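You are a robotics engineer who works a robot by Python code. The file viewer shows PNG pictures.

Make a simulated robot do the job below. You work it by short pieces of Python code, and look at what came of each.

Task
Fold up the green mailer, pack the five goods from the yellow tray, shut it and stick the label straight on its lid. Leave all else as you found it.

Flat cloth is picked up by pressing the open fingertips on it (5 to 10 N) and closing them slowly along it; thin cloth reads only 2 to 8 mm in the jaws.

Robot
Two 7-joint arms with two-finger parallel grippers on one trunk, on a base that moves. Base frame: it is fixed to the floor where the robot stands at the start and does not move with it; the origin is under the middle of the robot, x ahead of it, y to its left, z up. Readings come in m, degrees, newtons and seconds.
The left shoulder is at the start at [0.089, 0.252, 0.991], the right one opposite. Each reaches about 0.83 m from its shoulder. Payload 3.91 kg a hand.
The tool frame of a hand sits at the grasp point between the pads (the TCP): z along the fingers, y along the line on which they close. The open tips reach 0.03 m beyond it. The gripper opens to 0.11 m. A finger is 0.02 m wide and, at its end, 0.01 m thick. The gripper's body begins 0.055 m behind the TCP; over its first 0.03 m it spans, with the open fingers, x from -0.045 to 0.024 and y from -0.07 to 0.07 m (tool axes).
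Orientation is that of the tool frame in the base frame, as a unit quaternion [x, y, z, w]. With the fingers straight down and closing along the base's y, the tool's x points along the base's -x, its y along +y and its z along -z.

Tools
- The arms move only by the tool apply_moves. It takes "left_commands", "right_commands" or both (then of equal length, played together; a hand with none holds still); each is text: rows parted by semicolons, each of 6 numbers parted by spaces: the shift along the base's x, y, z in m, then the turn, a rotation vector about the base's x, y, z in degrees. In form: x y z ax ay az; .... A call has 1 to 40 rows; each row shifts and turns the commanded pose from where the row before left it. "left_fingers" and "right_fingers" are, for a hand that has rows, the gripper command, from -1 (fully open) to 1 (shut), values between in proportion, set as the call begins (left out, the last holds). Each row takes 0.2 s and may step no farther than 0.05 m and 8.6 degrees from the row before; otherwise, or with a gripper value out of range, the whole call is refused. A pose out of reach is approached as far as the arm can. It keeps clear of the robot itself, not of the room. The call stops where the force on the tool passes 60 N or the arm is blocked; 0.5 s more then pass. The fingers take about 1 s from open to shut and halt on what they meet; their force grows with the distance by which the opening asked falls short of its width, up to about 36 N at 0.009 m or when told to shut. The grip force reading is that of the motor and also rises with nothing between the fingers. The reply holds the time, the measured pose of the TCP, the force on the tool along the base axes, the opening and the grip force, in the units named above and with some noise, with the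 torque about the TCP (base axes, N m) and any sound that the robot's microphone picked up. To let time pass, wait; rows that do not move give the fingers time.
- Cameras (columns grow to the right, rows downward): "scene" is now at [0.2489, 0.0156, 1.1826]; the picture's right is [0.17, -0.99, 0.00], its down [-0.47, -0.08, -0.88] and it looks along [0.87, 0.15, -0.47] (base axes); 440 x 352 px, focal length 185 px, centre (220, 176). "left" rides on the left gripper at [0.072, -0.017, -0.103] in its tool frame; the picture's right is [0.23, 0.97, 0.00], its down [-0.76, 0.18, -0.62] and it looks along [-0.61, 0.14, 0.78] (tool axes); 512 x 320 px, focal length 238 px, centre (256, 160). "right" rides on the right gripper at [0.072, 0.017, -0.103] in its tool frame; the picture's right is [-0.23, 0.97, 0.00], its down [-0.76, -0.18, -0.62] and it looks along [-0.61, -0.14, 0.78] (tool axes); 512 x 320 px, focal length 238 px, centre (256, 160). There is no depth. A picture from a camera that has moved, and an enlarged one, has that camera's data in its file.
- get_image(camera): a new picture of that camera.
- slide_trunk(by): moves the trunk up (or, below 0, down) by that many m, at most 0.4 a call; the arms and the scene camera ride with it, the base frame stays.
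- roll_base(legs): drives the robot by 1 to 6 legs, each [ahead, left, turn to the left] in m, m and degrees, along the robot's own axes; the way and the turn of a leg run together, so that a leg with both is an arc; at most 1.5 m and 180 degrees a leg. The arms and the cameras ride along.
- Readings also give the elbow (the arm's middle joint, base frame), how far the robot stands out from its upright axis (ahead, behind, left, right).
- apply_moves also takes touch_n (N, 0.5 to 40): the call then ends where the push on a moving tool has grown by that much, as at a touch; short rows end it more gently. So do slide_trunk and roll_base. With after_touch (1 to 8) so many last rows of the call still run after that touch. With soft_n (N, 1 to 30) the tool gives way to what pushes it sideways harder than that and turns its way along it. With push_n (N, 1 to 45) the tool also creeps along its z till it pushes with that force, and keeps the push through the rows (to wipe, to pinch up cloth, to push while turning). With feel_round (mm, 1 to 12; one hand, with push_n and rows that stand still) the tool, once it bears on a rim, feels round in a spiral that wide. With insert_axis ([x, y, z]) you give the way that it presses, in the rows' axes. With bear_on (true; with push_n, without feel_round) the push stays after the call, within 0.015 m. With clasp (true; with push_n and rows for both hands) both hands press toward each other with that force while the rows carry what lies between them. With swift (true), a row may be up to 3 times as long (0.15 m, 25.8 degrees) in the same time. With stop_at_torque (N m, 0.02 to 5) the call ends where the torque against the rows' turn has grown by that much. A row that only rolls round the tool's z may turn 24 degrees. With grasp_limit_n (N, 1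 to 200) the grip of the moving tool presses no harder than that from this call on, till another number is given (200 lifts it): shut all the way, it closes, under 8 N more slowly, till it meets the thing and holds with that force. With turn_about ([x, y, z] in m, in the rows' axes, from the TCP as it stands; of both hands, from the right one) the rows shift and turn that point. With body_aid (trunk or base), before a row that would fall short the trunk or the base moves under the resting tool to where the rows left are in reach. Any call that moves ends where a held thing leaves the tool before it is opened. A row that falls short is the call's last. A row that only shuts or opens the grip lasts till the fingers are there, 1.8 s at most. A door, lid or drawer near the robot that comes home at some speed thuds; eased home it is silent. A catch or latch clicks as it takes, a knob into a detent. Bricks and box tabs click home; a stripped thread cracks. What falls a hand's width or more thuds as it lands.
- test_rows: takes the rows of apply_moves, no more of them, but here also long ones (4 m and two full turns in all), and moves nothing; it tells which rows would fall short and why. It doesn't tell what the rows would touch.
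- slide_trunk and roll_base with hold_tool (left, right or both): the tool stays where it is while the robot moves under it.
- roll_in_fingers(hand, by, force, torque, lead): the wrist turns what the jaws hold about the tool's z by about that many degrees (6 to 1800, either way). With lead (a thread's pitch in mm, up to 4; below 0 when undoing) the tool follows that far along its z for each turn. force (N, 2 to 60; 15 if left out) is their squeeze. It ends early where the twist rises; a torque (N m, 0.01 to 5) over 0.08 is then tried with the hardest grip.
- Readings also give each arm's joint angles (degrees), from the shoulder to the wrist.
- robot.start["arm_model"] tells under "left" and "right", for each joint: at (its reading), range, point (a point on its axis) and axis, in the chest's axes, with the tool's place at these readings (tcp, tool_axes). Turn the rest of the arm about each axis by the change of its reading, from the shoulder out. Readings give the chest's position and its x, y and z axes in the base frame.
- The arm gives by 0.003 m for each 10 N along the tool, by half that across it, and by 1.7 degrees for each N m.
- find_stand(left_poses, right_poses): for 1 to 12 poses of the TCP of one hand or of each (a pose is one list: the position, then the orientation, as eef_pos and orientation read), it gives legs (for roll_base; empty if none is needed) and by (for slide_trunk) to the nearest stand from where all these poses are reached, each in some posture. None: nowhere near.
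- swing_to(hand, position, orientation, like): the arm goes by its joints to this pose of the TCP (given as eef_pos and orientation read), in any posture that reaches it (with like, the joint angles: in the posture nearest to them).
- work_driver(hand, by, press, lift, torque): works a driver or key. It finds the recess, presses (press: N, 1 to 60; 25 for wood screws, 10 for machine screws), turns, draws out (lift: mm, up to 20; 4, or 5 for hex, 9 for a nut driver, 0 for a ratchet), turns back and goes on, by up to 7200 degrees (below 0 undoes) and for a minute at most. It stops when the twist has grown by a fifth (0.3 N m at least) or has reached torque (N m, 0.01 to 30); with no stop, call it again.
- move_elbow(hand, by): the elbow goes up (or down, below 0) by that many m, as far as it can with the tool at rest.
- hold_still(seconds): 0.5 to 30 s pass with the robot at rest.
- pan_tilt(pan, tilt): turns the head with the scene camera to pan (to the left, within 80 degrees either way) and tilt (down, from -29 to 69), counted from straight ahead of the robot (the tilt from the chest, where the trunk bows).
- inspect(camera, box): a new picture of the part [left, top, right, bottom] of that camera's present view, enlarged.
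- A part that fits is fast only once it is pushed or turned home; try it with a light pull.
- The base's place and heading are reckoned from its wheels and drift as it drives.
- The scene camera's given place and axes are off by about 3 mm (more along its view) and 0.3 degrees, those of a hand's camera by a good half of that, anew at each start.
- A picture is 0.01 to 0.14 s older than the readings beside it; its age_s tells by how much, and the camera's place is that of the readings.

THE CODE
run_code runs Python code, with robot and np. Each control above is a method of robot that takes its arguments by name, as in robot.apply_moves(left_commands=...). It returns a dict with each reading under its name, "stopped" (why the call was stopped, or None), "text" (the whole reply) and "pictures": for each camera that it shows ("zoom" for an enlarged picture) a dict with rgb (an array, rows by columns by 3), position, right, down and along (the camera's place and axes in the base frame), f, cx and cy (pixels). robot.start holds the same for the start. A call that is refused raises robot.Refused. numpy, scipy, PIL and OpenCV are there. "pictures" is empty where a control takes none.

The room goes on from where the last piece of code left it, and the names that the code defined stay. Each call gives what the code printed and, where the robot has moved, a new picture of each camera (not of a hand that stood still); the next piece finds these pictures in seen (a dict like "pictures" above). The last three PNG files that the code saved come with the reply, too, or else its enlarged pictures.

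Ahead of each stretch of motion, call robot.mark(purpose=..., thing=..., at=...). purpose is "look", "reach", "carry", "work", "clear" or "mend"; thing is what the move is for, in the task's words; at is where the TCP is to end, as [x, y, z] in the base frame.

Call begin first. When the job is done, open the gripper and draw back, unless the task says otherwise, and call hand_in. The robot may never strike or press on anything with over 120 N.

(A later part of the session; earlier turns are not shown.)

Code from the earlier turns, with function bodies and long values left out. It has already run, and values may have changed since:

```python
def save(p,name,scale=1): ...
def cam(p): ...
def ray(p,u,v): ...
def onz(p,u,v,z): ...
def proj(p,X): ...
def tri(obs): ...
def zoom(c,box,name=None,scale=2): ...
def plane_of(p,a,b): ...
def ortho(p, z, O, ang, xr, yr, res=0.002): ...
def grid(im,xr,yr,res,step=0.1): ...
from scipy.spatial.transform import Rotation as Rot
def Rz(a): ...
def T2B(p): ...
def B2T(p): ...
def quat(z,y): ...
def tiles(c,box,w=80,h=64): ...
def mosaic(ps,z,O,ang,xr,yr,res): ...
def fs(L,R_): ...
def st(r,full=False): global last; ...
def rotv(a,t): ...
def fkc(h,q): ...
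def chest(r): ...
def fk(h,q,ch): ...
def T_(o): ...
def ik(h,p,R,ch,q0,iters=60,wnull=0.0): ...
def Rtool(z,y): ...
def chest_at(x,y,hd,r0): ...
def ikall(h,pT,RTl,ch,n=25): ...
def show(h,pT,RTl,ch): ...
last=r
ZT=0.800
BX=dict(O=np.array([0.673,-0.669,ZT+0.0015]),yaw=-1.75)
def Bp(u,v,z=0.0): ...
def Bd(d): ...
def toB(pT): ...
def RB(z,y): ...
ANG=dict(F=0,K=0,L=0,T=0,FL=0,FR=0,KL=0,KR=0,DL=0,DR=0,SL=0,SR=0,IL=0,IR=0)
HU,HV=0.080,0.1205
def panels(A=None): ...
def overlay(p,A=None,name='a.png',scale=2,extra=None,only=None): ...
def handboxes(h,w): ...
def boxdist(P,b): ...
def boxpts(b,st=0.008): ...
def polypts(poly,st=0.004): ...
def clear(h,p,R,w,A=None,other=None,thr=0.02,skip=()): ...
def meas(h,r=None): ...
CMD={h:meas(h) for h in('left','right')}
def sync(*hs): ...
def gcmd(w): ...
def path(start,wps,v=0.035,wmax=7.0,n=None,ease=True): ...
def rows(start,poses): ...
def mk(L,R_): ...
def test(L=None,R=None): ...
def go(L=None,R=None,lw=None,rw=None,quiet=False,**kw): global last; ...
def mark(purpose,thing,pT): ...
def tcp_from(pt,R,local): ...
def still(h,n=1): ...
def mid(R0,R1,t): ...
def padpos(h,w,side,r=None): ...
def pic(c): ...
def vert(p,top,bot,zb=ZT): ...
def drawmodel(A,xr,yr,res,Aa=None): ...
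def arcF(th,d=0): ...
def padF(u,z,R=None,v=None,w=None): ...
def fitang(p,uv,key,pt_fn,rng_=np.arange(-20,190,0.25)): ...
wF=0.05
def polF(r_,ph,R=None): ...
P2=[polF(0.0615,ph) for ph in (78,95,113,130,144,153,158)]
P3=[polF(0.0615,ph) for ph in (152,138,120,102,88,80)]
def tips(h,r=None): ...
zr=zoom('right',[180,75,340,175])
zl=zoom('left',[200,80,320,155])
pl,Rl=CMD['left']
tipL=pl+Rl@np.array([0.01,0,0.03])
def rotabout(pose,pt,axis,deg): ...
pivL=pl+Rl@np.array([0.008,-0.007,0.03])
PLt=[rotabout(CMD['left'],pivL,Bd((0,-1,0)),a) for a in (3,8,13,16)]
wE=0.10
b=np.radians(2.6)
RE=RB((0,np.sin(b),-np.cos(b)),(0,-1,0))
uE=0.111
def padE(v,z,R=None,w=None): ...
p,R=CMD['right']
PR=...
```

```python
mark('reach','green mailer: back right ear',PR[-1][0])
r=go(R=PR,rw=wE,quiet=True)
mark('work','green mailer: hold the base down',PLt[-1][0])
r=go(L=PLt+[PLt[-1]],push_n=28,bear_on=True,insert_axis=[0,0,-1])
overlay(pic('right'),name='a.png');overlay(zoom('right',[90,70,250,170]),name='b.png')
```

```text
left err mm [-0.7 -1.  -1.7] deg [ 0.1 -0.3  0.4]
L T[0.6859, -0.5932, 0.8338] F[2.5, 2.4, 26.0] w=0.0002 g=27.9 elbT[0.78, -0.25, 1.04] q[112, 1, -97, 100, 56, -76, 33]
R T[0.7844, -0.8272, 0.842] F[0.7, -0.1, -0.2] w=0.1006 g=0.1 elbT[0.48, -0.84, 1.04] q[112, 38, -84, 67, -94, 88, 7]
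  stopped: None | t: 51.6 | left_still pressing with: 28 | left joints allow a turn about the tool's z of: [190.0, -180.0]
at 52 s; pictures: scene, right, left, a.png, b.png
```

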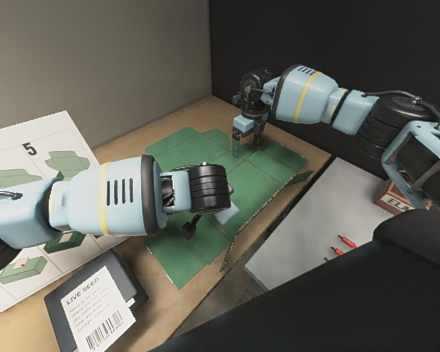

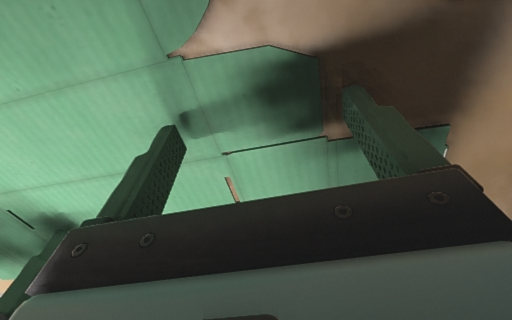

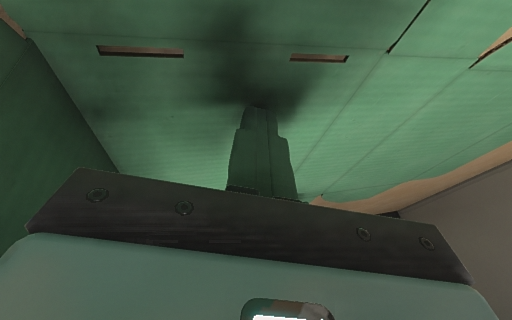

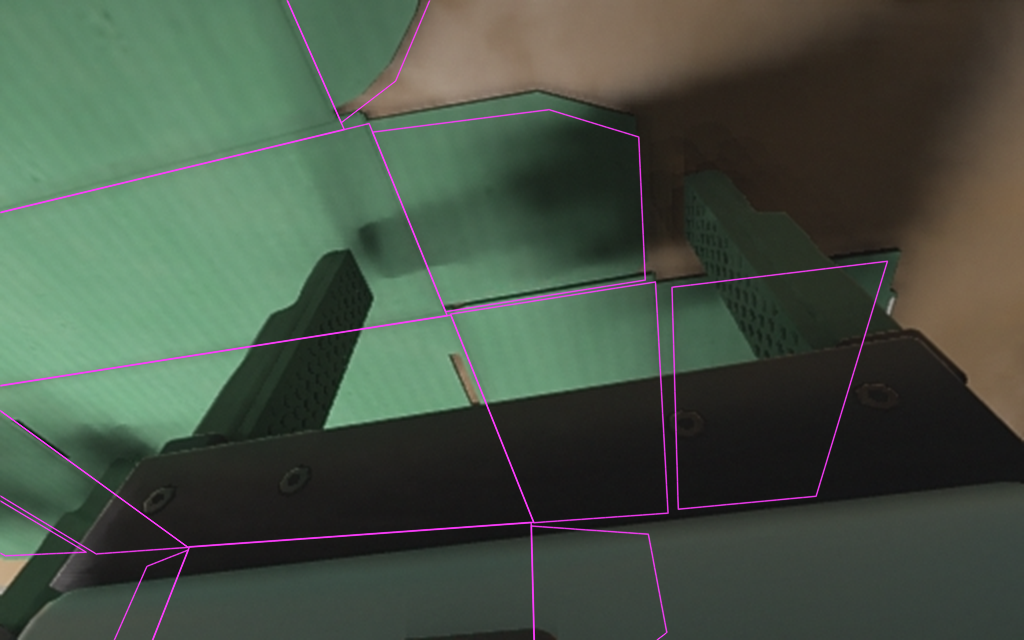

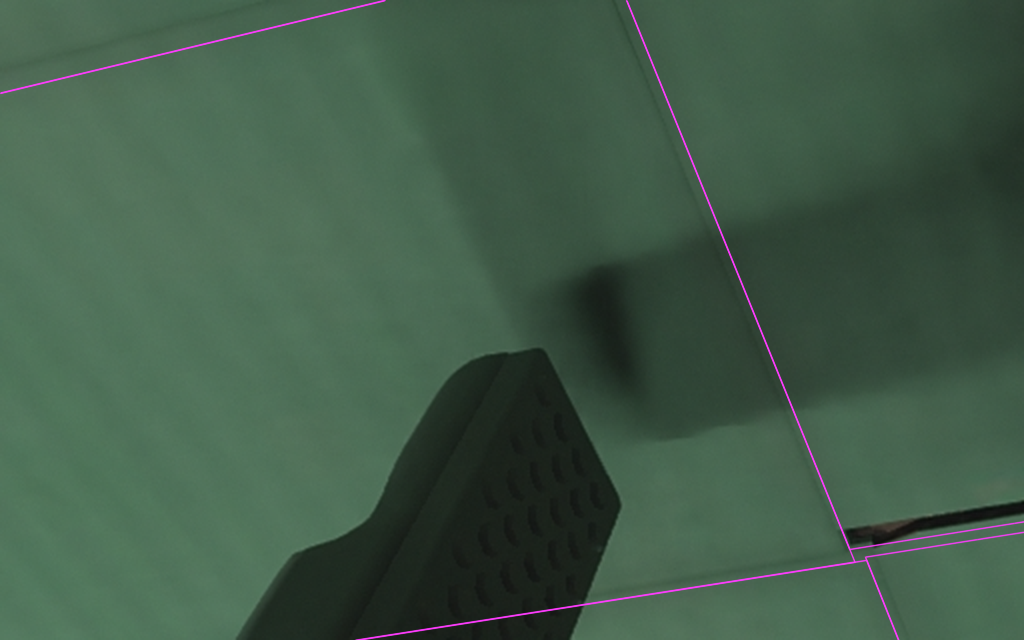

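```python
from scipy.optimize import least_squares
def fitpose(obs,apply=True):
    def res(x):
        out=[]
        for p,uv,b in obs:
            X=np.array([x[0],x[1],ZT])+Rz(x[2])@np.array(b,float)
            dep=(T2B(X)-p['position'])@p['along']
            out+=list((proj(p,T2B(X))-uv)*dep/p['f']*1000)
        return out
    s=least_squares(res,[BX['O'][0],BX['O'][1],BX['yaw']])
    print('pose',np.round(s.x,4),'res mm',np.round(s.fun,1))
    if apply: BX['O'][:2]=s.x[:2];BX['yaw']=float(s.x[2])
pr=pic('right');pl_=pic('left');t=0.0028
fitpose([(pr,(447/2,307/2),(0.082,-0.119,t)),(pr,(537/2,91/2),(0.146,-0.171,t)),(pr,(897/2,249/2),(0.074,-0.273,t)),(pr,(358/2,112/2),(0.1535,-0.119,t)),
 (pl_,(97,46),(-0.0585,0.1155,t)),(pl_,(184,49),(-0.0258,0.1155,t)),(pl_,(290,54),(0.0258,0.1155,t)),(pl_,(349,56),(0.0585,0.1155,t))])
overlay(pr,name='a.png');overlay(pl_,name='b.png')
print(np.round(padpos('right',wE,1),4))
```

```text
pose [ 0.6778 -0.6716 -0.4228] res mm [-2.5 -0.6  1.4  0.9 -1.5 -0.   0.  -0.3 -0.5  1.  -0.7  1.2  1.1  0.8
  0.2  0.9]
[ 0.1071 -0.2032  0.0095]
at 52 s; pictures: a.png, b.png
```

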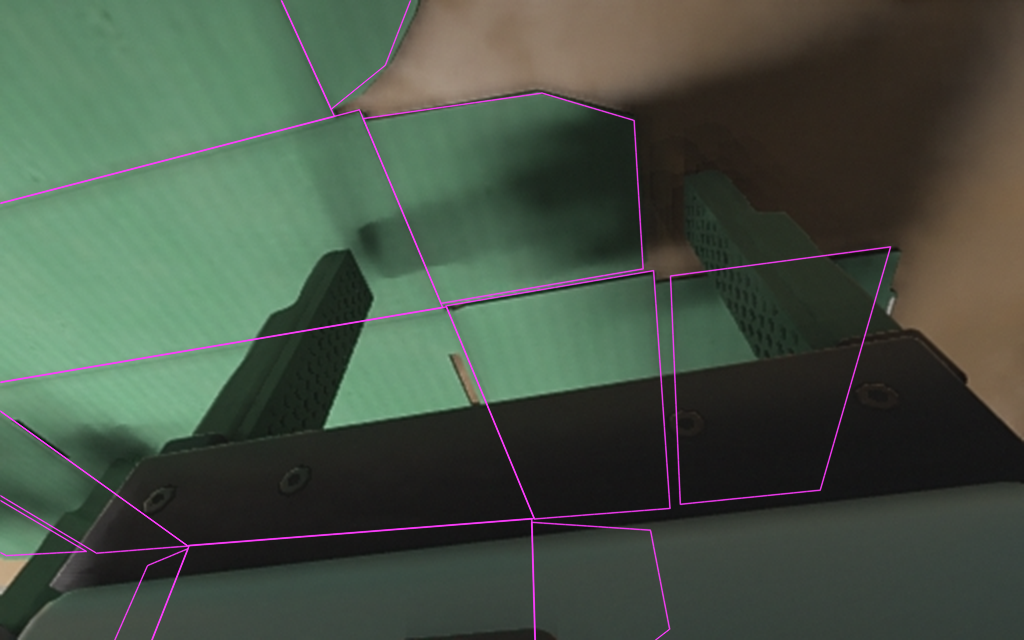

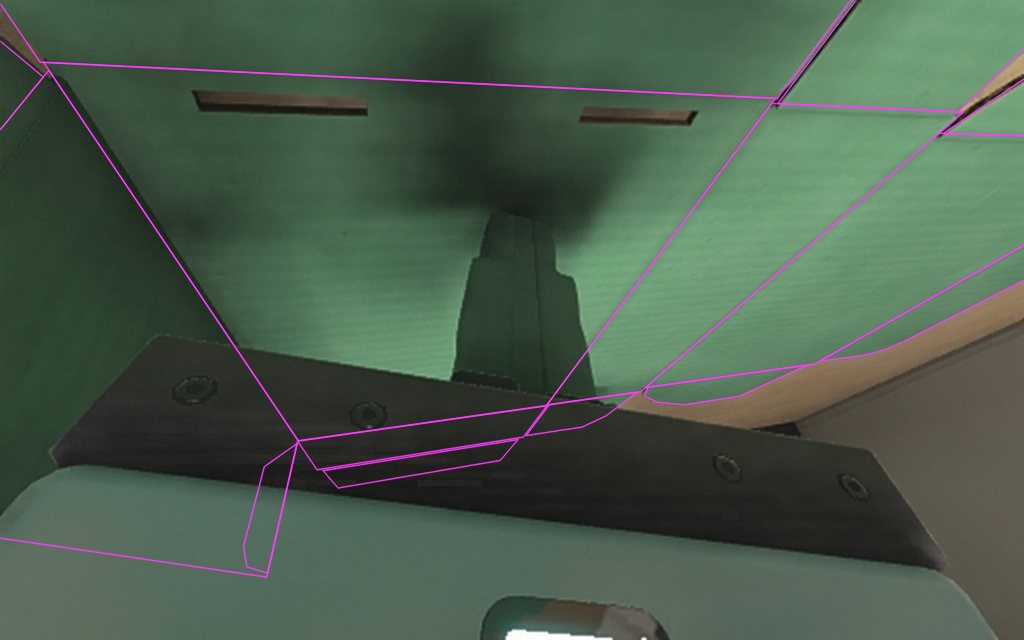

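```python
sync('right');RE=RB((0,np.sin(b),-np.cos(b)),(0,-1,0))
mark('reach','green mailer: back right ear',padE(-0.196,0.0))
r=go(R=[(padE(-0.2005,z_),RE) for z_ in (0.005,0.002,0.0,-0.002,-0.004)],touch_n=2.5,quiet=True)
print('pad',np.round(padpos('right',wE,1),4),r['stopped'])
p,R=CMD['right']
r=go(R=[(p+Bd((0,d,0.0001)),R) for d in (0.002,0.0035,0.005,0.006,0.007,0.008,0.009)],touch_n=3.5)
print('pad',np.round(padpos('right',wE,1),4))
zoom('right',[290,50,410,125],'b.png')
```

```text
pad [ 0.1096 -0.1996 -0.    ] stopped in row 5 (right hand): the force on the tool changed by as much as was asked; the commanded pose now lies on the row's line, as far along as the tool got
  right err mm [-0.  -1.7  1. ] deg [0. 0. 0.]
L T[0.6859, -0.5932, 0.8338] F[3.1, 2.8, 27.4] w=0.0002 g=27.9 elbT[0.78, -0.25, 1.04] q[112, 1, -97, 100, 56, -76, 32]
R T[0.7863, -0.8159, 0.833] F[0.2, -1.9, -0.1] w=0.1009 g=0.4 elbT[0.48, -0.84, 1.04] q[111, 37, -84, 68, -95, 87, 8]
  stopped: None | t: 54.8 | left_still pressing with: 28 | right joints allow a turn about the tool's z of: [160.0, -180.0]
pad [ 0.1095 -0.1923  0.0011]
at 55 s; pictures: scene, right, b.png
```

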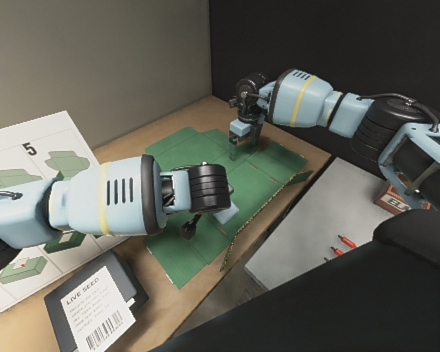

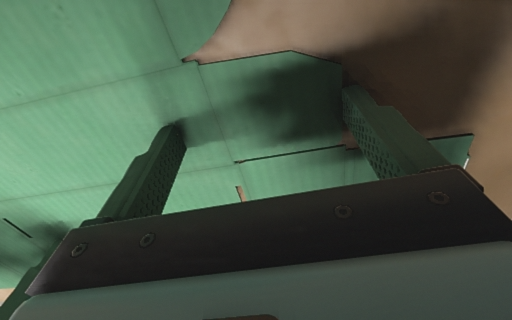

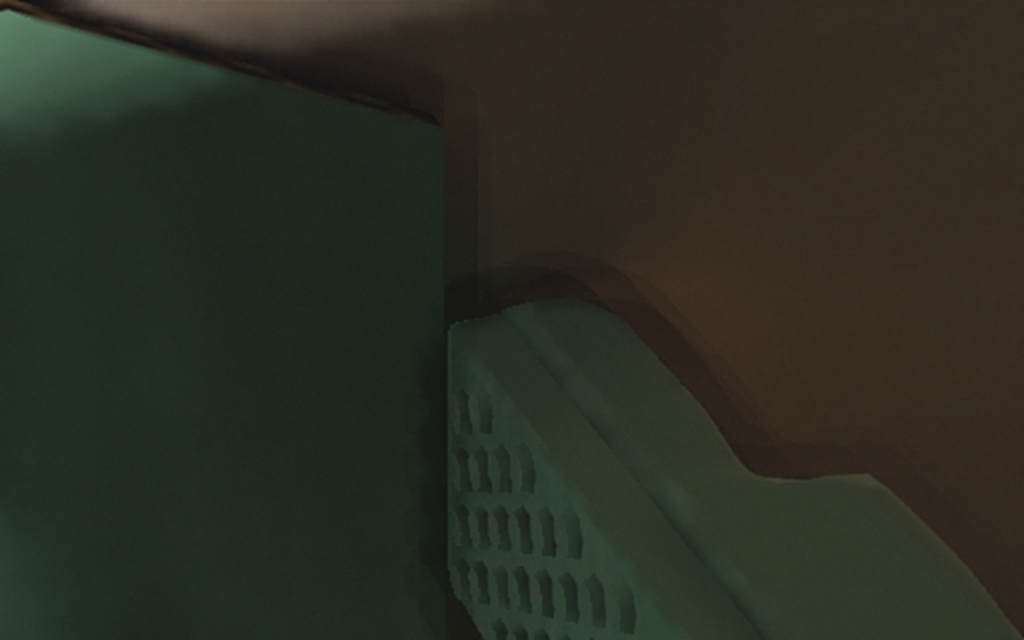

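```python
p,R=CMD['right']
mark('work','green mailer: fold the back right ear up',p+Bd((0,0.04,0.06)))
r=go(R=[(p+Bd((0,0.0005,-0.0014)),R),(p+Bd((0,0.002,-0.0014)),R),(p+Bd((0,0.002,-0.0014)),R)])
pd=padpos('right',wE,1);print('pad',np.round(pd,4))
F=B2T(r['right_contact_force'])
if F[1]<-3.5 and pd[2]<0.0011:
    p0,R=CMD['right'];Rr=0.0745
    def arcE(th,d): 
        t=np.radians(th);return (p0+Bd((0,Rr-(Rr-d)*np.cos(t),(Rr-d)*np.sin(t))),R)
    P=[arcE(t,d) for t,d in ((3,0.0003),(11,0.0006),(22,0.001),(34,0.0014),(46,0.002),(58,0.003),(68,0.005))]
    r=go(R=P+[P[-1]]*2);print('pad',np.round(padpos('right',wE,1),4))
    overlay(pic('right'),dict(KR=68),name='a.png')
```

```text
right err mm [ 0.7 -2.7  1.1] deg [-0.5  0.1 -0. ]
L T[0.6859, -0.5934, 0.8338] F[2.1, 2.8, 26.6] w=0.0002 g=28.0 elbT[0.78, -0.25, 1.04] q[112, 1, -97, 100, 56, -76, 32]
R T[0.787, -0.8149, 0.8317] F[-1.3, -5.4, 1.6] w=0.1014 g=2.6 elbT[0.48, -0.84, 1.04] q[111, 37, -84, 68, -95, 87, 9]
  stopped: None | t: 55.4 | left_still pressing with: 28 | right joints allow a turn about the tool's z of: [160.0, -180.0]
pad [ 0.1101 -0.1915  0.0002]
  right err mm [ 0.4 -3.7  7. ] deg [-1.2 -0.1 -0.3]
L T[0.6858, -0.5932, 0.8337] F[3.3, 1.2, 28.1] w=0.0002 g=27.3 elbT[0.78, -0.25, 1.04] q[112, 1, -97, 100, 56, -76, 32]
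R T[0.7871, -0.7675, 0.902] F[-3.3, -4.9, 10.3] w=0.1009 g=2.5 elbT[0.49, -0.83, 1.07] q[116, 36, -82, 77, -94, 94, 18]
  stopped: None | t: 57.3 | left_mean force: [0.15, 3.43, 27.47] | left_still pressing with: 28 | right_mean force: [2.21, -3.7, 9.58] | right joints allow a turn about the tool's z of: [150.0, -190.0]
pad [ 0.1099 -0.1445  0.0712]
at 57 s; pictures: scene, right, a.png
```

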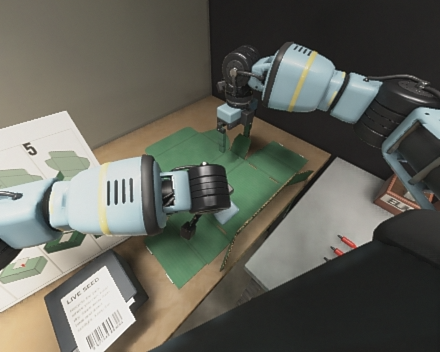

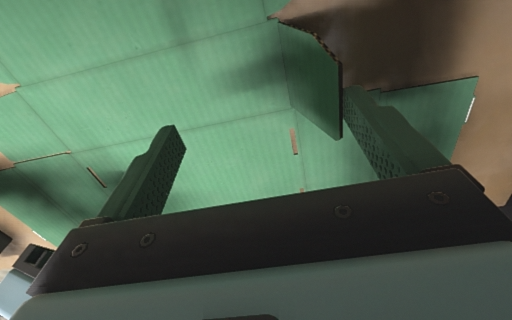

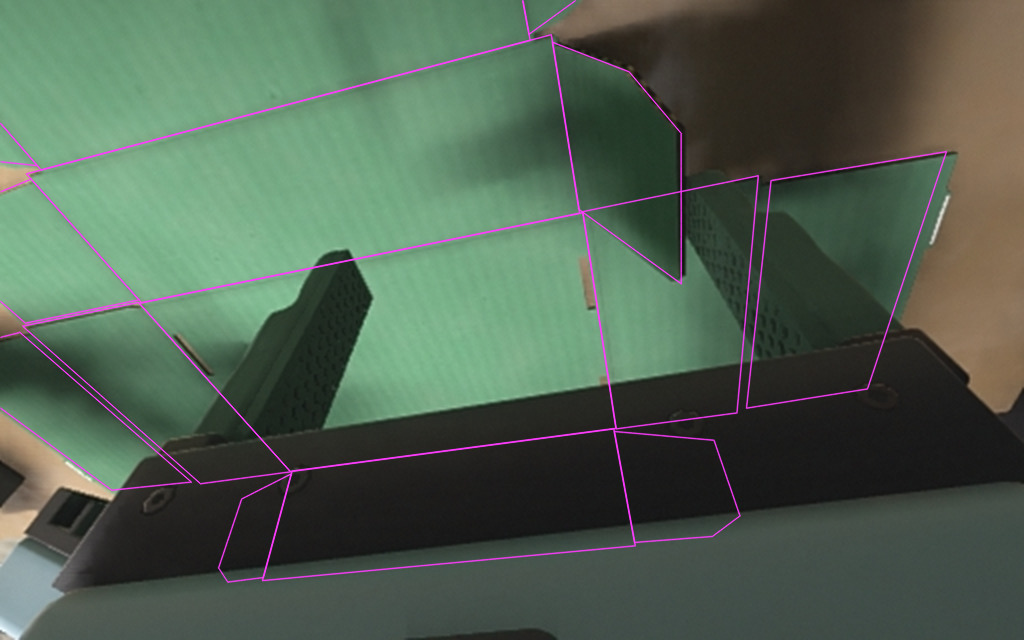

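```python
pc=toB(CMD['right'][0]+CMD['right'][1]@np.array([0,wE/2,0.03]));print('cmd pad',pc)
hv=-0.117
def polE(r_,ph): 
    t=np.radians(ph);return (padE(hv-r_*np.cos(t),0.0014+r_*np.sin(t)),RE)
uE=pc[0]
P=[polE(r_,ph) for r_,ph in ((0.0685,76),(0.0695,87),(0.070,99),(0.070,111),(0.0695,123),(0.068,133),(0.064,141),(0.060,146))]
print(clear('right',*P[-1],wE,A=dict(KR=150),other=(*meas('left'),0)))
mark('work','green mailer: crease the back right ear',P[-1][0])
r=go(R=P+[P[-1]]*2);print('pad',np.round(padpos('right',wE,1),4))
overlay(pic('right'),dict(KR=148),name='a.png')
```

```text
cmd pad [ 0.10956516 -0.14010409  0.0631385 ]
KR/f+ 3, hand/body 41
  right err mm [-0.4 -0.8  0.5] deg [-0.2 -0.  -0.1]
L T[0.6859, -0.5932, 0.8338] F[1.8, 1.8, 28.5] w=0.0002 g=27.9 elbT[0.78, -0.25, 1.04] q[112, 1, -97, 100, 56, -76, 33]
R T[0.7868, -0.6919, 0.8677] F[-0.4, -0.7, 0.7] w=0.1008 g=0.4 elbT[0.5, -0.82, 1.05] q[112, 32, -83, 84, -95, 91, 29]
  stopped: None | t: 59.4 | left_mean force: [-0.43, 2.43, 28.55] | left_still pressing with: 28 | right_mean force: [-0.07, 0.2, 0.57] | right joints allow a turn about the tool's z of: [140.0, -200.0]
pad [ 0.1091 -0.0682  0.0356]
at 59 s; pictures: scene, right, a.png
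```

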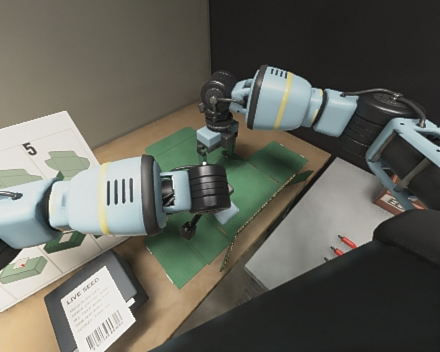

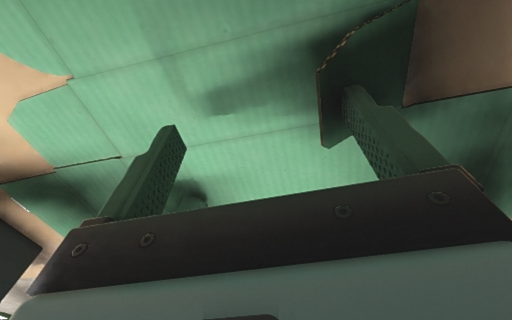

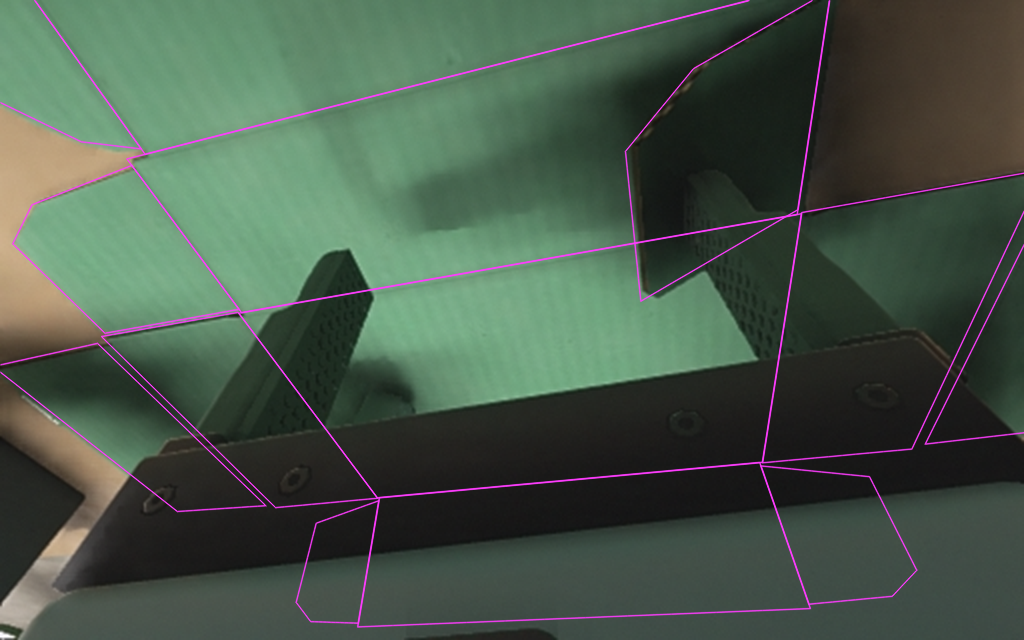

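```python
sP,tP,vP=0.048,0.054,-0.1175
def handleK(K,lam):
    k=np.radians(K);l=np.radians(lam)
    R=RB((np.sin(l),0,-np.cos(l)),(0,-1,0))
    pt=Bp(HU+sP*np.cos(k)-tP*np.sin(k),vP,0.0014+sP*np.sin(k)+tP*np.cos(k))
    return tcp_from(pt,R,(0,0,0.019)),R
KL_=[(0,-8),(3,-7),(9,-5),(18,-1),(28,4),(38,9),(48,14),(58,19),(68,24),(77,28),(84,31),(88,33),(90,34)]
for K,l in KL_[::2]: print(K,clear('right',*handleK(K,l),0.003,A=dict(K=K,KR=90),other=(*meas('left'),0),skip=('KR',)),'|',clear('left',*meas('left'),0,A=dict(K=K,KR=90)))
P=path(CMD['right'],[(polE(0.058,120)[0]+Bd((0.006,0,-0.004)),RE),handleK(0,-8)],v=0.018)
test(R=P+[handleK(*a) for a in KL_[1:]])
mark('reach','green mailer: back right ear',P[-1][0])
r=go(R=P)
overlay(pic('right'),dict(KR=78),name='a.png')
```

```text
0  | base/f- 0, table/f- 0.7
9  | base/f- 0, table/f- 0.7
28  | base/f- 0, table/f- 0.7
48  | base/f- 0, table/f- 0.7
68  | base/f- 0, table/f- 0.7
84  | base/f- 0, table/f- 0.7
90  | base/f- 0, table/f- 0.7
TEST 0 19 every row is in reach
  right err mm [ 1.3 -1.  -1.4] deg [ 0.3 -0.1  0. ]
L T[0.6859, -0.5932, 0.8338] F[1.5, 1.5, 28.5] w=0.0002 g=27.9 elbT[0.78, -0.25, 1.04] q[112, 1, -97, 100, 56, -76, 33]
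R T[0.8089, -0.7911, 0.8728] F[-0.6, -0.3, 0.3] w=0.1008 g=0.0 elbT[0.52, -0.8, 1.06] q[116, 27, -85, 57, -94, 98, 7]
  stopped: None | t: 61.8 | left_still pressing with: 28 | right joints allow a turn about the tool's z of: [160.0, -180.0]
at 62 s; pictures: scene, right, a.png
```

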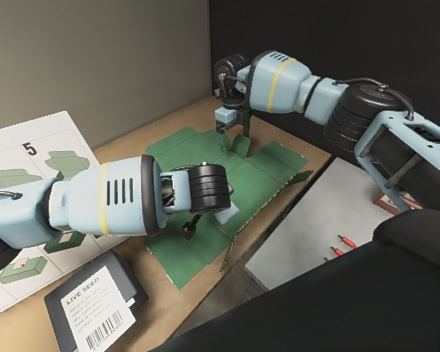

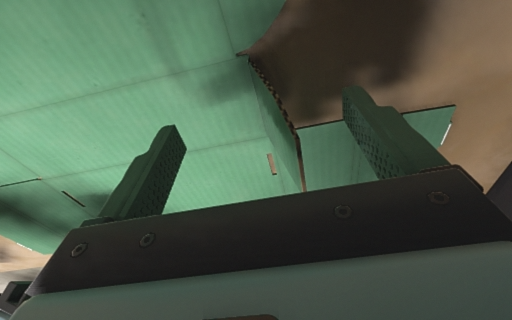

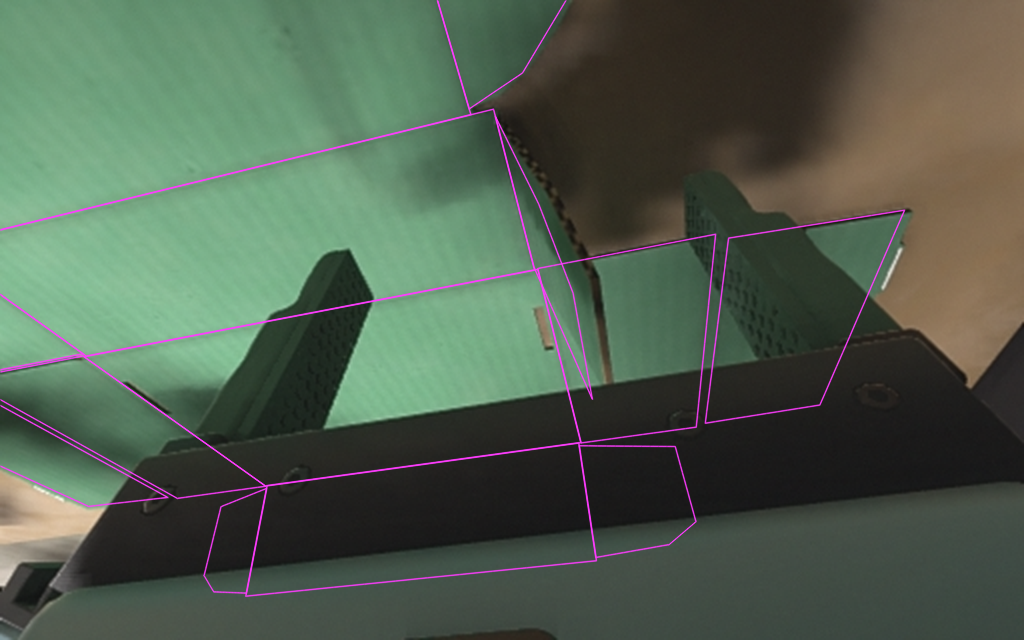

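```python
mark('work','green mailer: raise the back wall by its ear',handleK(90,34)[0])
r=go(R=still('right',1),rw=0,grasp_limit_n=10)
r=go(R=[handleK(*a) for a in KL_[1:7]]+[handleK(*KL_[6])]*2)
ANG.update(KR=90)
overlay(pic('right'),dict(K=48),name='a.png');overlay(zoom('scene',[120,90,340,295]),dict(K=48),name='b.png')
```

```text
right err mm [ 1.2 -0.7 -1.8] deg [ 0.3 -0.1  0. ]
L T[0.6859, -0.5933, 0.8338] F[2.8, 1.7, 28.1] w=0.0002 g=28.0 elbT[0.78, -0.25, 1.04] q[112, 1, -97, 100, 56, -76, 33]
R T[0.8088, -0.7908, 0.8724] F[0.1, -0.0, -0.2] w=0.0135 g=0.2 elbT[0.53, -0.8, 1.06] q[116, 27, -85, 57, -94, 98, 7]
  stopped: None | t: 67.7 | left_mean force: [-0.26, 2.66, 28.29] | left_still pressing with: 28 | right_mean force: [0.05, -0.05, -0.12] | right joints allow a turn about the tool's z of: [160.0, -180.0]
  right err mm [ 0.6 -3.2  0.2] deg [-0.5 -0.3 -0.5]
L T[0.6831, -0.5933, 0.8341] F[-5.0, 2.8, 27.2] w=0.0002 g=28.0 elbT[0.78, -0.25, 1.04] q[112, 1, -97, 100, 56, -76, 32]
R T[0.7449, -0.7928, 0.8918] F[5.1, -4.7, -0.7] w=0.0035 g=10.6 elbT[0.4, -0.88, 1.06] q[112, 52, -81, 98, -101, 80, 23]
  stopped: None | t: 69.6 | left_mean force: [-4.88, -1.8, 26.25] | left_still pressing with: 28 | right_mean force: [7.6, 1.88, -0.93] | right joints allow a turn about the tool's z of: [150.0, -190.0]
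at 70 s; pictures: scene, right, a.png, b.png
```

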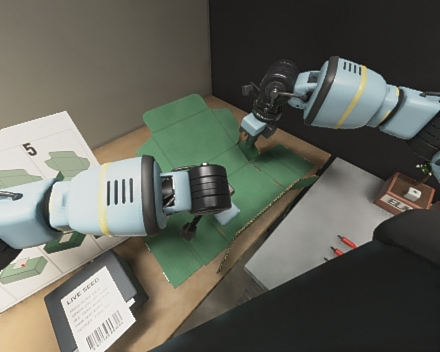

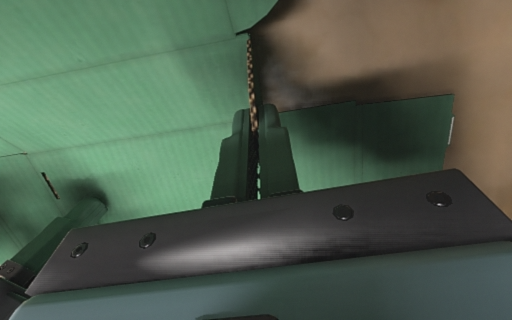

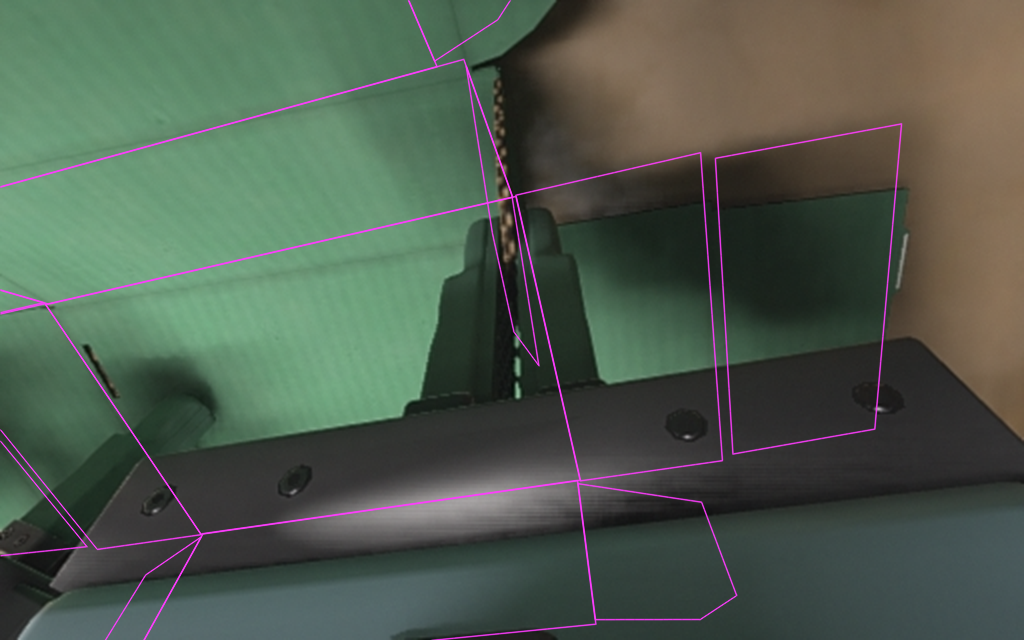

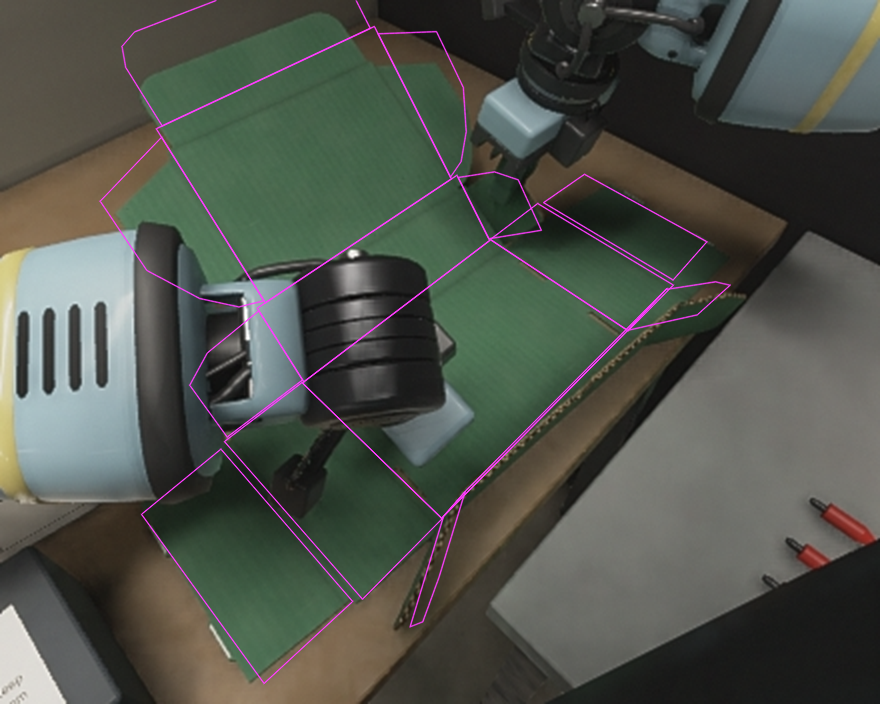

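```python
pr=pic('right');pl_=pic('left');ps=zoom('scene',[120,90,340,295])
save(pr,'a.png',2);save(pl_,'b.png',2);save(zoom('right',[200,20,340,200]),'c.png',2)
def fit(obs,free,pose=True,apply=True):
    # obs: (picture,(u,v),spec) spec = (panel,vertex) or blank-frame point
    O0=BX['O'].copy();y0=BX['yaw']
    def res(x):
        if pose: BX['O'][:2]=x[:2];BX['yaw']=x[2]
        P=panels(dict(zip(free,x[3:])));out=[]
        for p,uv,b in obs:
            X=P[b[0]][b[1]] if isinstance(b[0],str) else Bp(*b)
            dep=(T2B(X)-p['position'])@p['along']
            out+=list((proj(p,T2B(X))-uv)*dep/p['f']*1000)
        return out+[(x[0]-O0[0])*10,(x[1]-O0[1])*10,(x[2]-y0)*0.02]
    s=least_squares(res,[O0[0],O0[1],y0]+[ANG[k] for k in free],x_scale=[.01,.01,1]+[5]*len(free),diff_step=1e-5)
    res(s.x);print('pose',np.round(s.x[:3],4),dict(zip(free,np.round(s.x[3:],1).tolist())),'res mm',np.round(s.fun[:-3],1))
    if apply: ANG.update(dict(zip(free,map(float,s.x[3:]))))
    else: BX['O'][:]=O0;BX['yaw']=y0
```

```text
at 70 s; pictures: a.png, b.png, c.png
```

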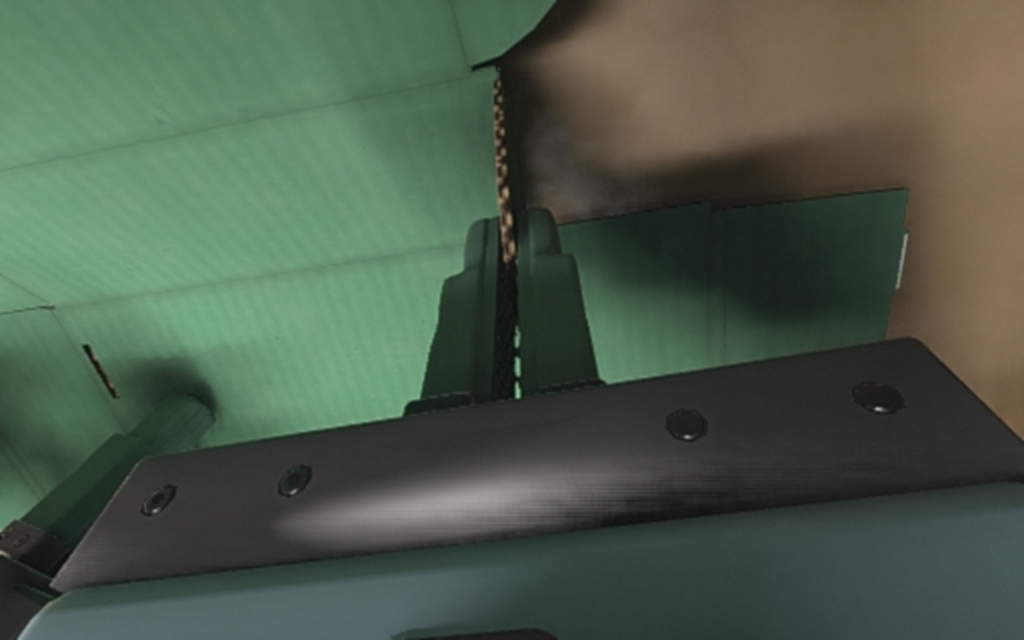

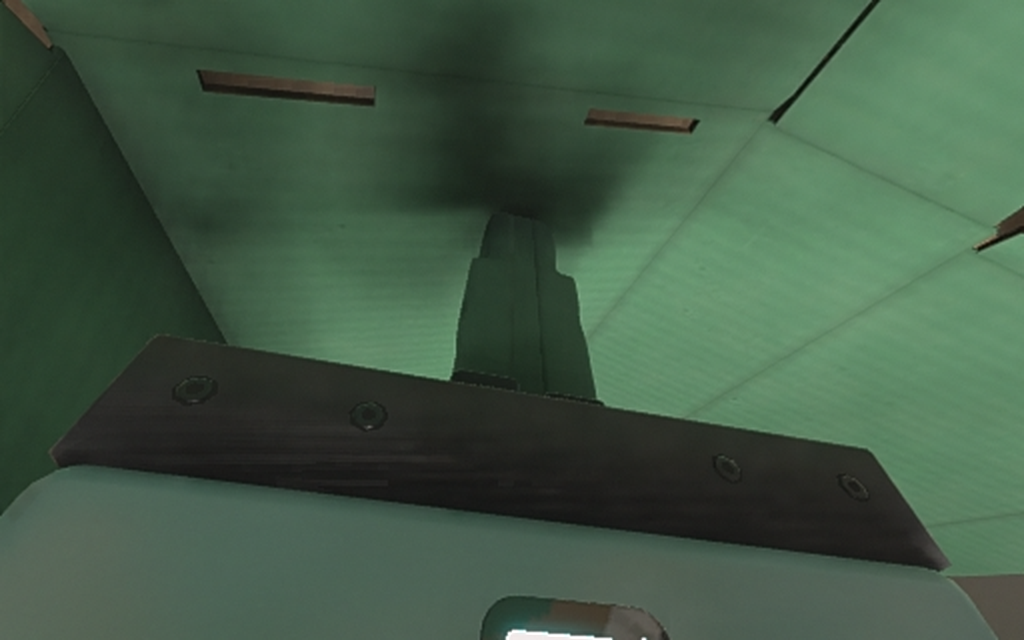

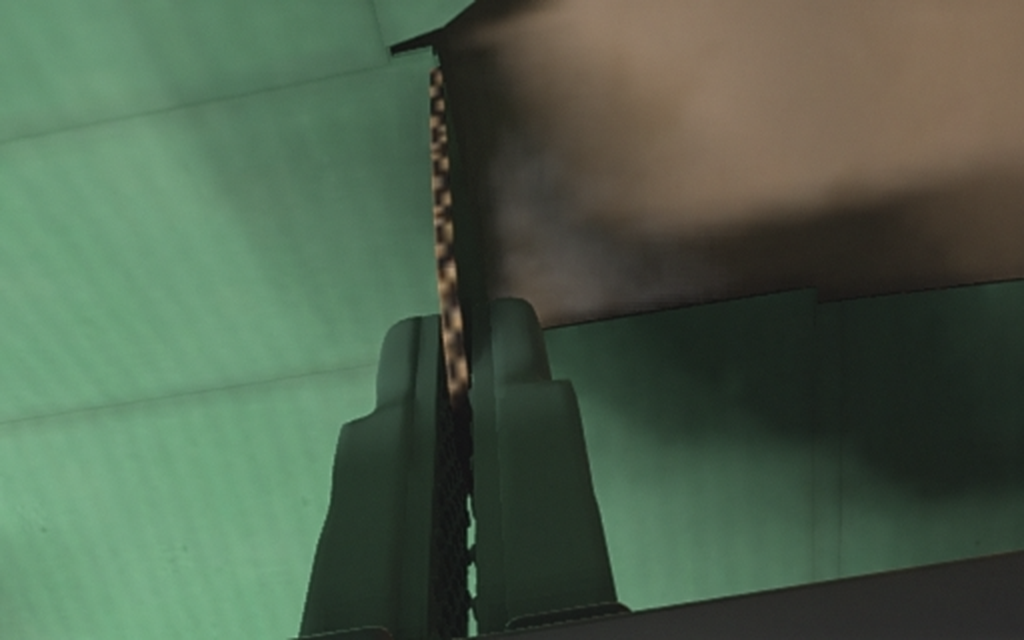

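```python
t=0.0028;ANG.update(K=35,L=-5)
fit([(pr,(908/2,188/2),(0.074,-0.274,t)),(pr,(710/2,202/2),(0.0805,-0.1985,t)),(pr,(52/2,307/2),(0.08,0.119,t)),(pr,(497/2,68/2),('K',1)),
 (pl_,(197/2,70/2),(-0.0585,0.1155,t)),(pl_,(375/2,86/2),(-0.0258,0.1155,t)),(pl_,(587/2,110/2),(0.0258,0.1155,t)),(pl_,(699/2,119/2),(0.0585,0.1155,t)),(pl_,(996/2,230/2),('K',2)),
 (ps,(157/2,148/2),('L',2)),(ps,(377/2,62/2),('L',1)),(ps,(400/2,628/2),('FL',2))],['K','L'])
def inear(h='right'):
    p,R=meas(h);q=toB(p+R@np.array([0,0,0.019]));k=np.radians(ANG['K']);a,b_=q[0]-HU,q[2]-0.0014
    return a*np.cos(k)+b_*np.sin(k),-a*np.sin(k)+b_*np.cos(k),q[1]
print('pinch s,t,v',inear())
overlay(pr,name='a.png');overlay(ps,name='b.png')
```

```text
pose [ 0.6689 -0.67   -4.1547] {'K': 31.3, 'L': 1.8} res mm [-0.4  1.4  2.4  1.   0.9 -0.5 -0.1  0.4 -0.2 -0.7  0.2 -0.2  2.1 -0.6
  1.9 -0.1  4.8 -2.   8.5  0.7 -4.8 -3.3  4.2  0.8]
pinch s,t,v (np.float64(0.04546990307065628), np.float64(0.056609163923025535), np.float64(-0.11692281659146367))
at 70 s; pictures: a.png, b.png
```

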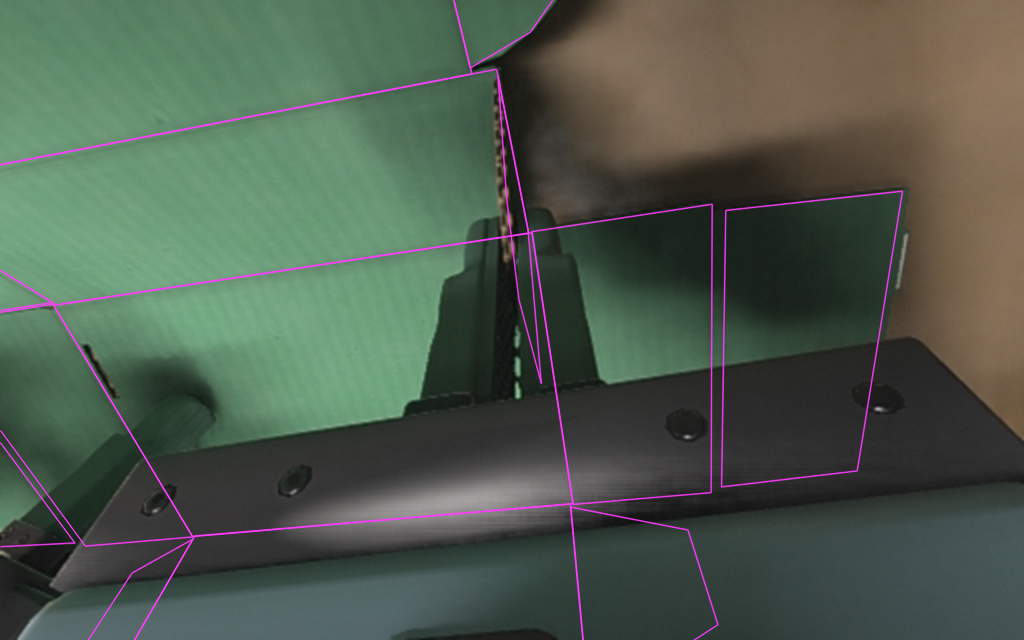

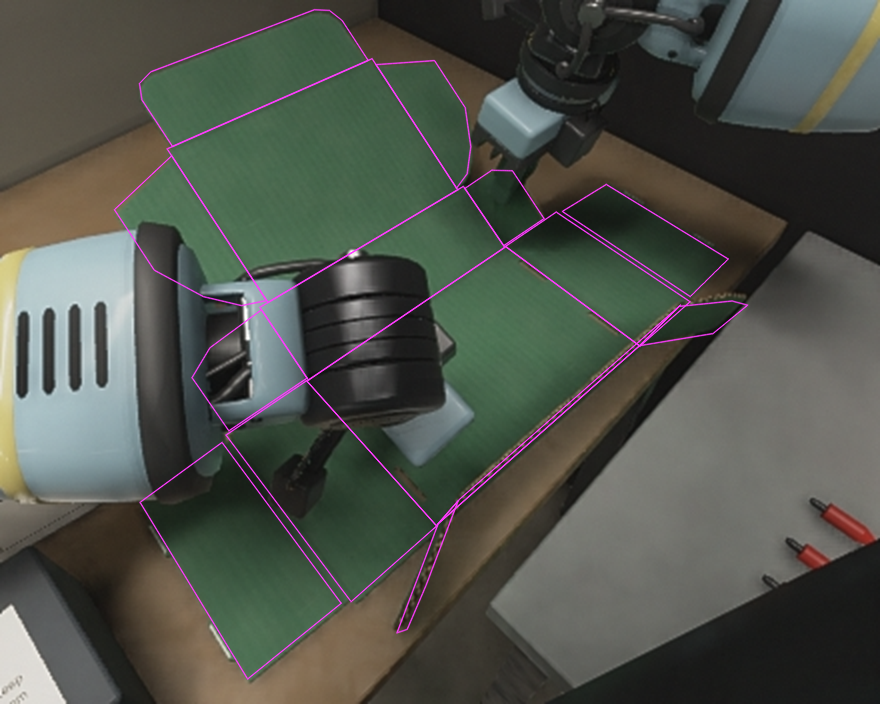

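```python
sync('left')
mark('work','green mailer: hold the base down',CMD['left'][0])
r=go(L=still('left',2),push_n=38,bear_on=True,insert_axis=[0,0,-1],quiet=True)
sP,tP,vP=0.0455,0.0562,-0.1175
KL_=[(34,17),(40,23),(47,30),(53,35),(58,38)]
for K,l in [(58,38),(75,38),(90,38)]: print(K,clear('right',*handleK(K,l),0.003,A=dict(K=K,KR=90),other=(*meas('left'),0),skip=('KR',)),'|',clear('left',*meas('left'),0,A=dict(K=K,KR=90)))
test(R=[handleK(*a) for a in KL_+[(75,38),(90,38)]])
mark('work','green mailer: raise the back wall by its ear',handleK(90,38)[0])
r=go(R=[handleK(*a) for a in KL_]+[handleK(*KL_[-1])]*2,rw=0,grasp_limit_n=8)
overlay(pic('right'),dict(K=58),name='a.png');overlay(zoom('scene',[120,70,340,295]),dict(K=58),name='b.png')
```

```text
58  | base/f- 0, table/f- 0.9
75  | base/f- 0, table/f- 0.9
90  | base/f- 0, table/f- 0.9
TEST 0 7 every row is in reach
  right err mm [ 1.2 -1.7  2.5] deg [-0.1 -0.6  0.2]
L T[0.6829, -0.593, 0.834] F[-3.8, 1.1, 37.6] w=0.0002 g=27.5 elbT[0.78, -0.25, 1.04] q[112, 1, -97, 100, 55, -76, 33]
R T[0.7062, -0.7921, 0.8872] F[4.7, -0.8, 1.8] w=0.0027 g=6.7 elbT[0.3, -0.9, 1.05] q[103, 69, -79, 119, -121, 56, 38]
  stopped: None | t: 71.7 | left_mean force: [-3.32, -1.23, 38.3] | left_still pressing with: 38 | right_mean force: [2.34, 3.98, 1.74] | right joints allow a turn about the tool's z of: [140.0, -220.0]
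at 72 s; pictures: scene, right, a.png, b.png
```

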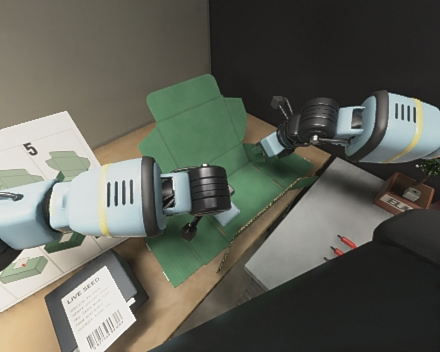

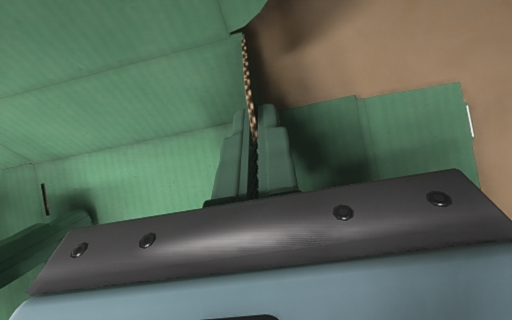

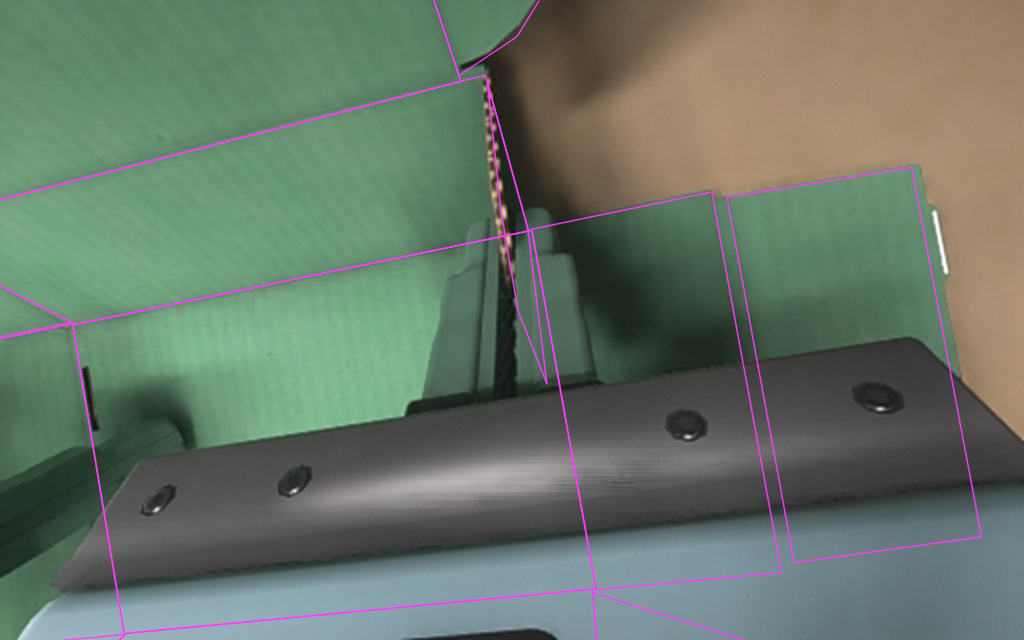

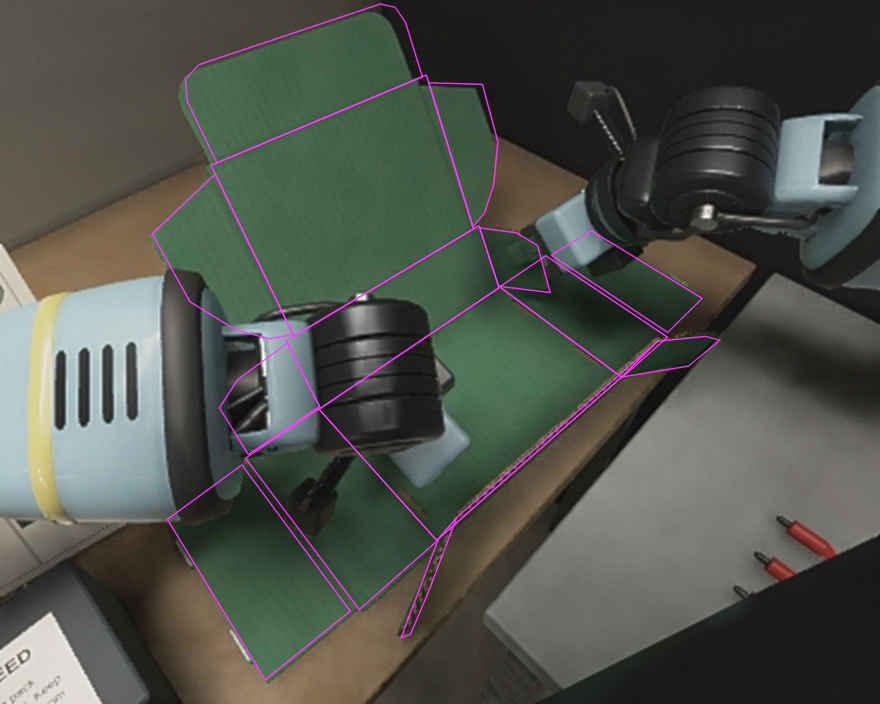

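```python
P=[handleK(K,38) for K in (62,69,77,84,89,91)]
r=go(R=P+[P[-1]]*2)
pr=pic('right');ps=zoom('scene',[120,50,340,295])
overlay(pr,dict(K=88,L=0),name='a.png');overlay(ps,dict(K=88,L=0),name='b.png')
```

```text
right err mm [ 0.6 -0.7  2.3] deg [-0.2 -0.5  0.2]
L T[0.6829, -0.593, 0.834] F[-3.2, 1.6, 37.2] w=0.0002 g=27.9 elbT[0.78, -0.25, 1.04] q[112, 1, -97, 100, 55, -76, 33]
R T[0.6723, -0.7887, 0.8632] F[-0.1, 0.0, 4.8] w=0.0029 g=6.3 elbT[0.27, -0.9, 1.04] q[98, 74, -80, 124, -126, 53, 41]
  stopped: None | t: 73.4 | left_mean force: [-3.18, -1.2, 37.77] | left_still pressing with: 38 | right_mean force: [0.88, 1.16, 4.38] | right joints allow a turn about the tool's z of: [130.0, -220.0]
at 73 s; pictures: scene, right, a.png, b.png
```

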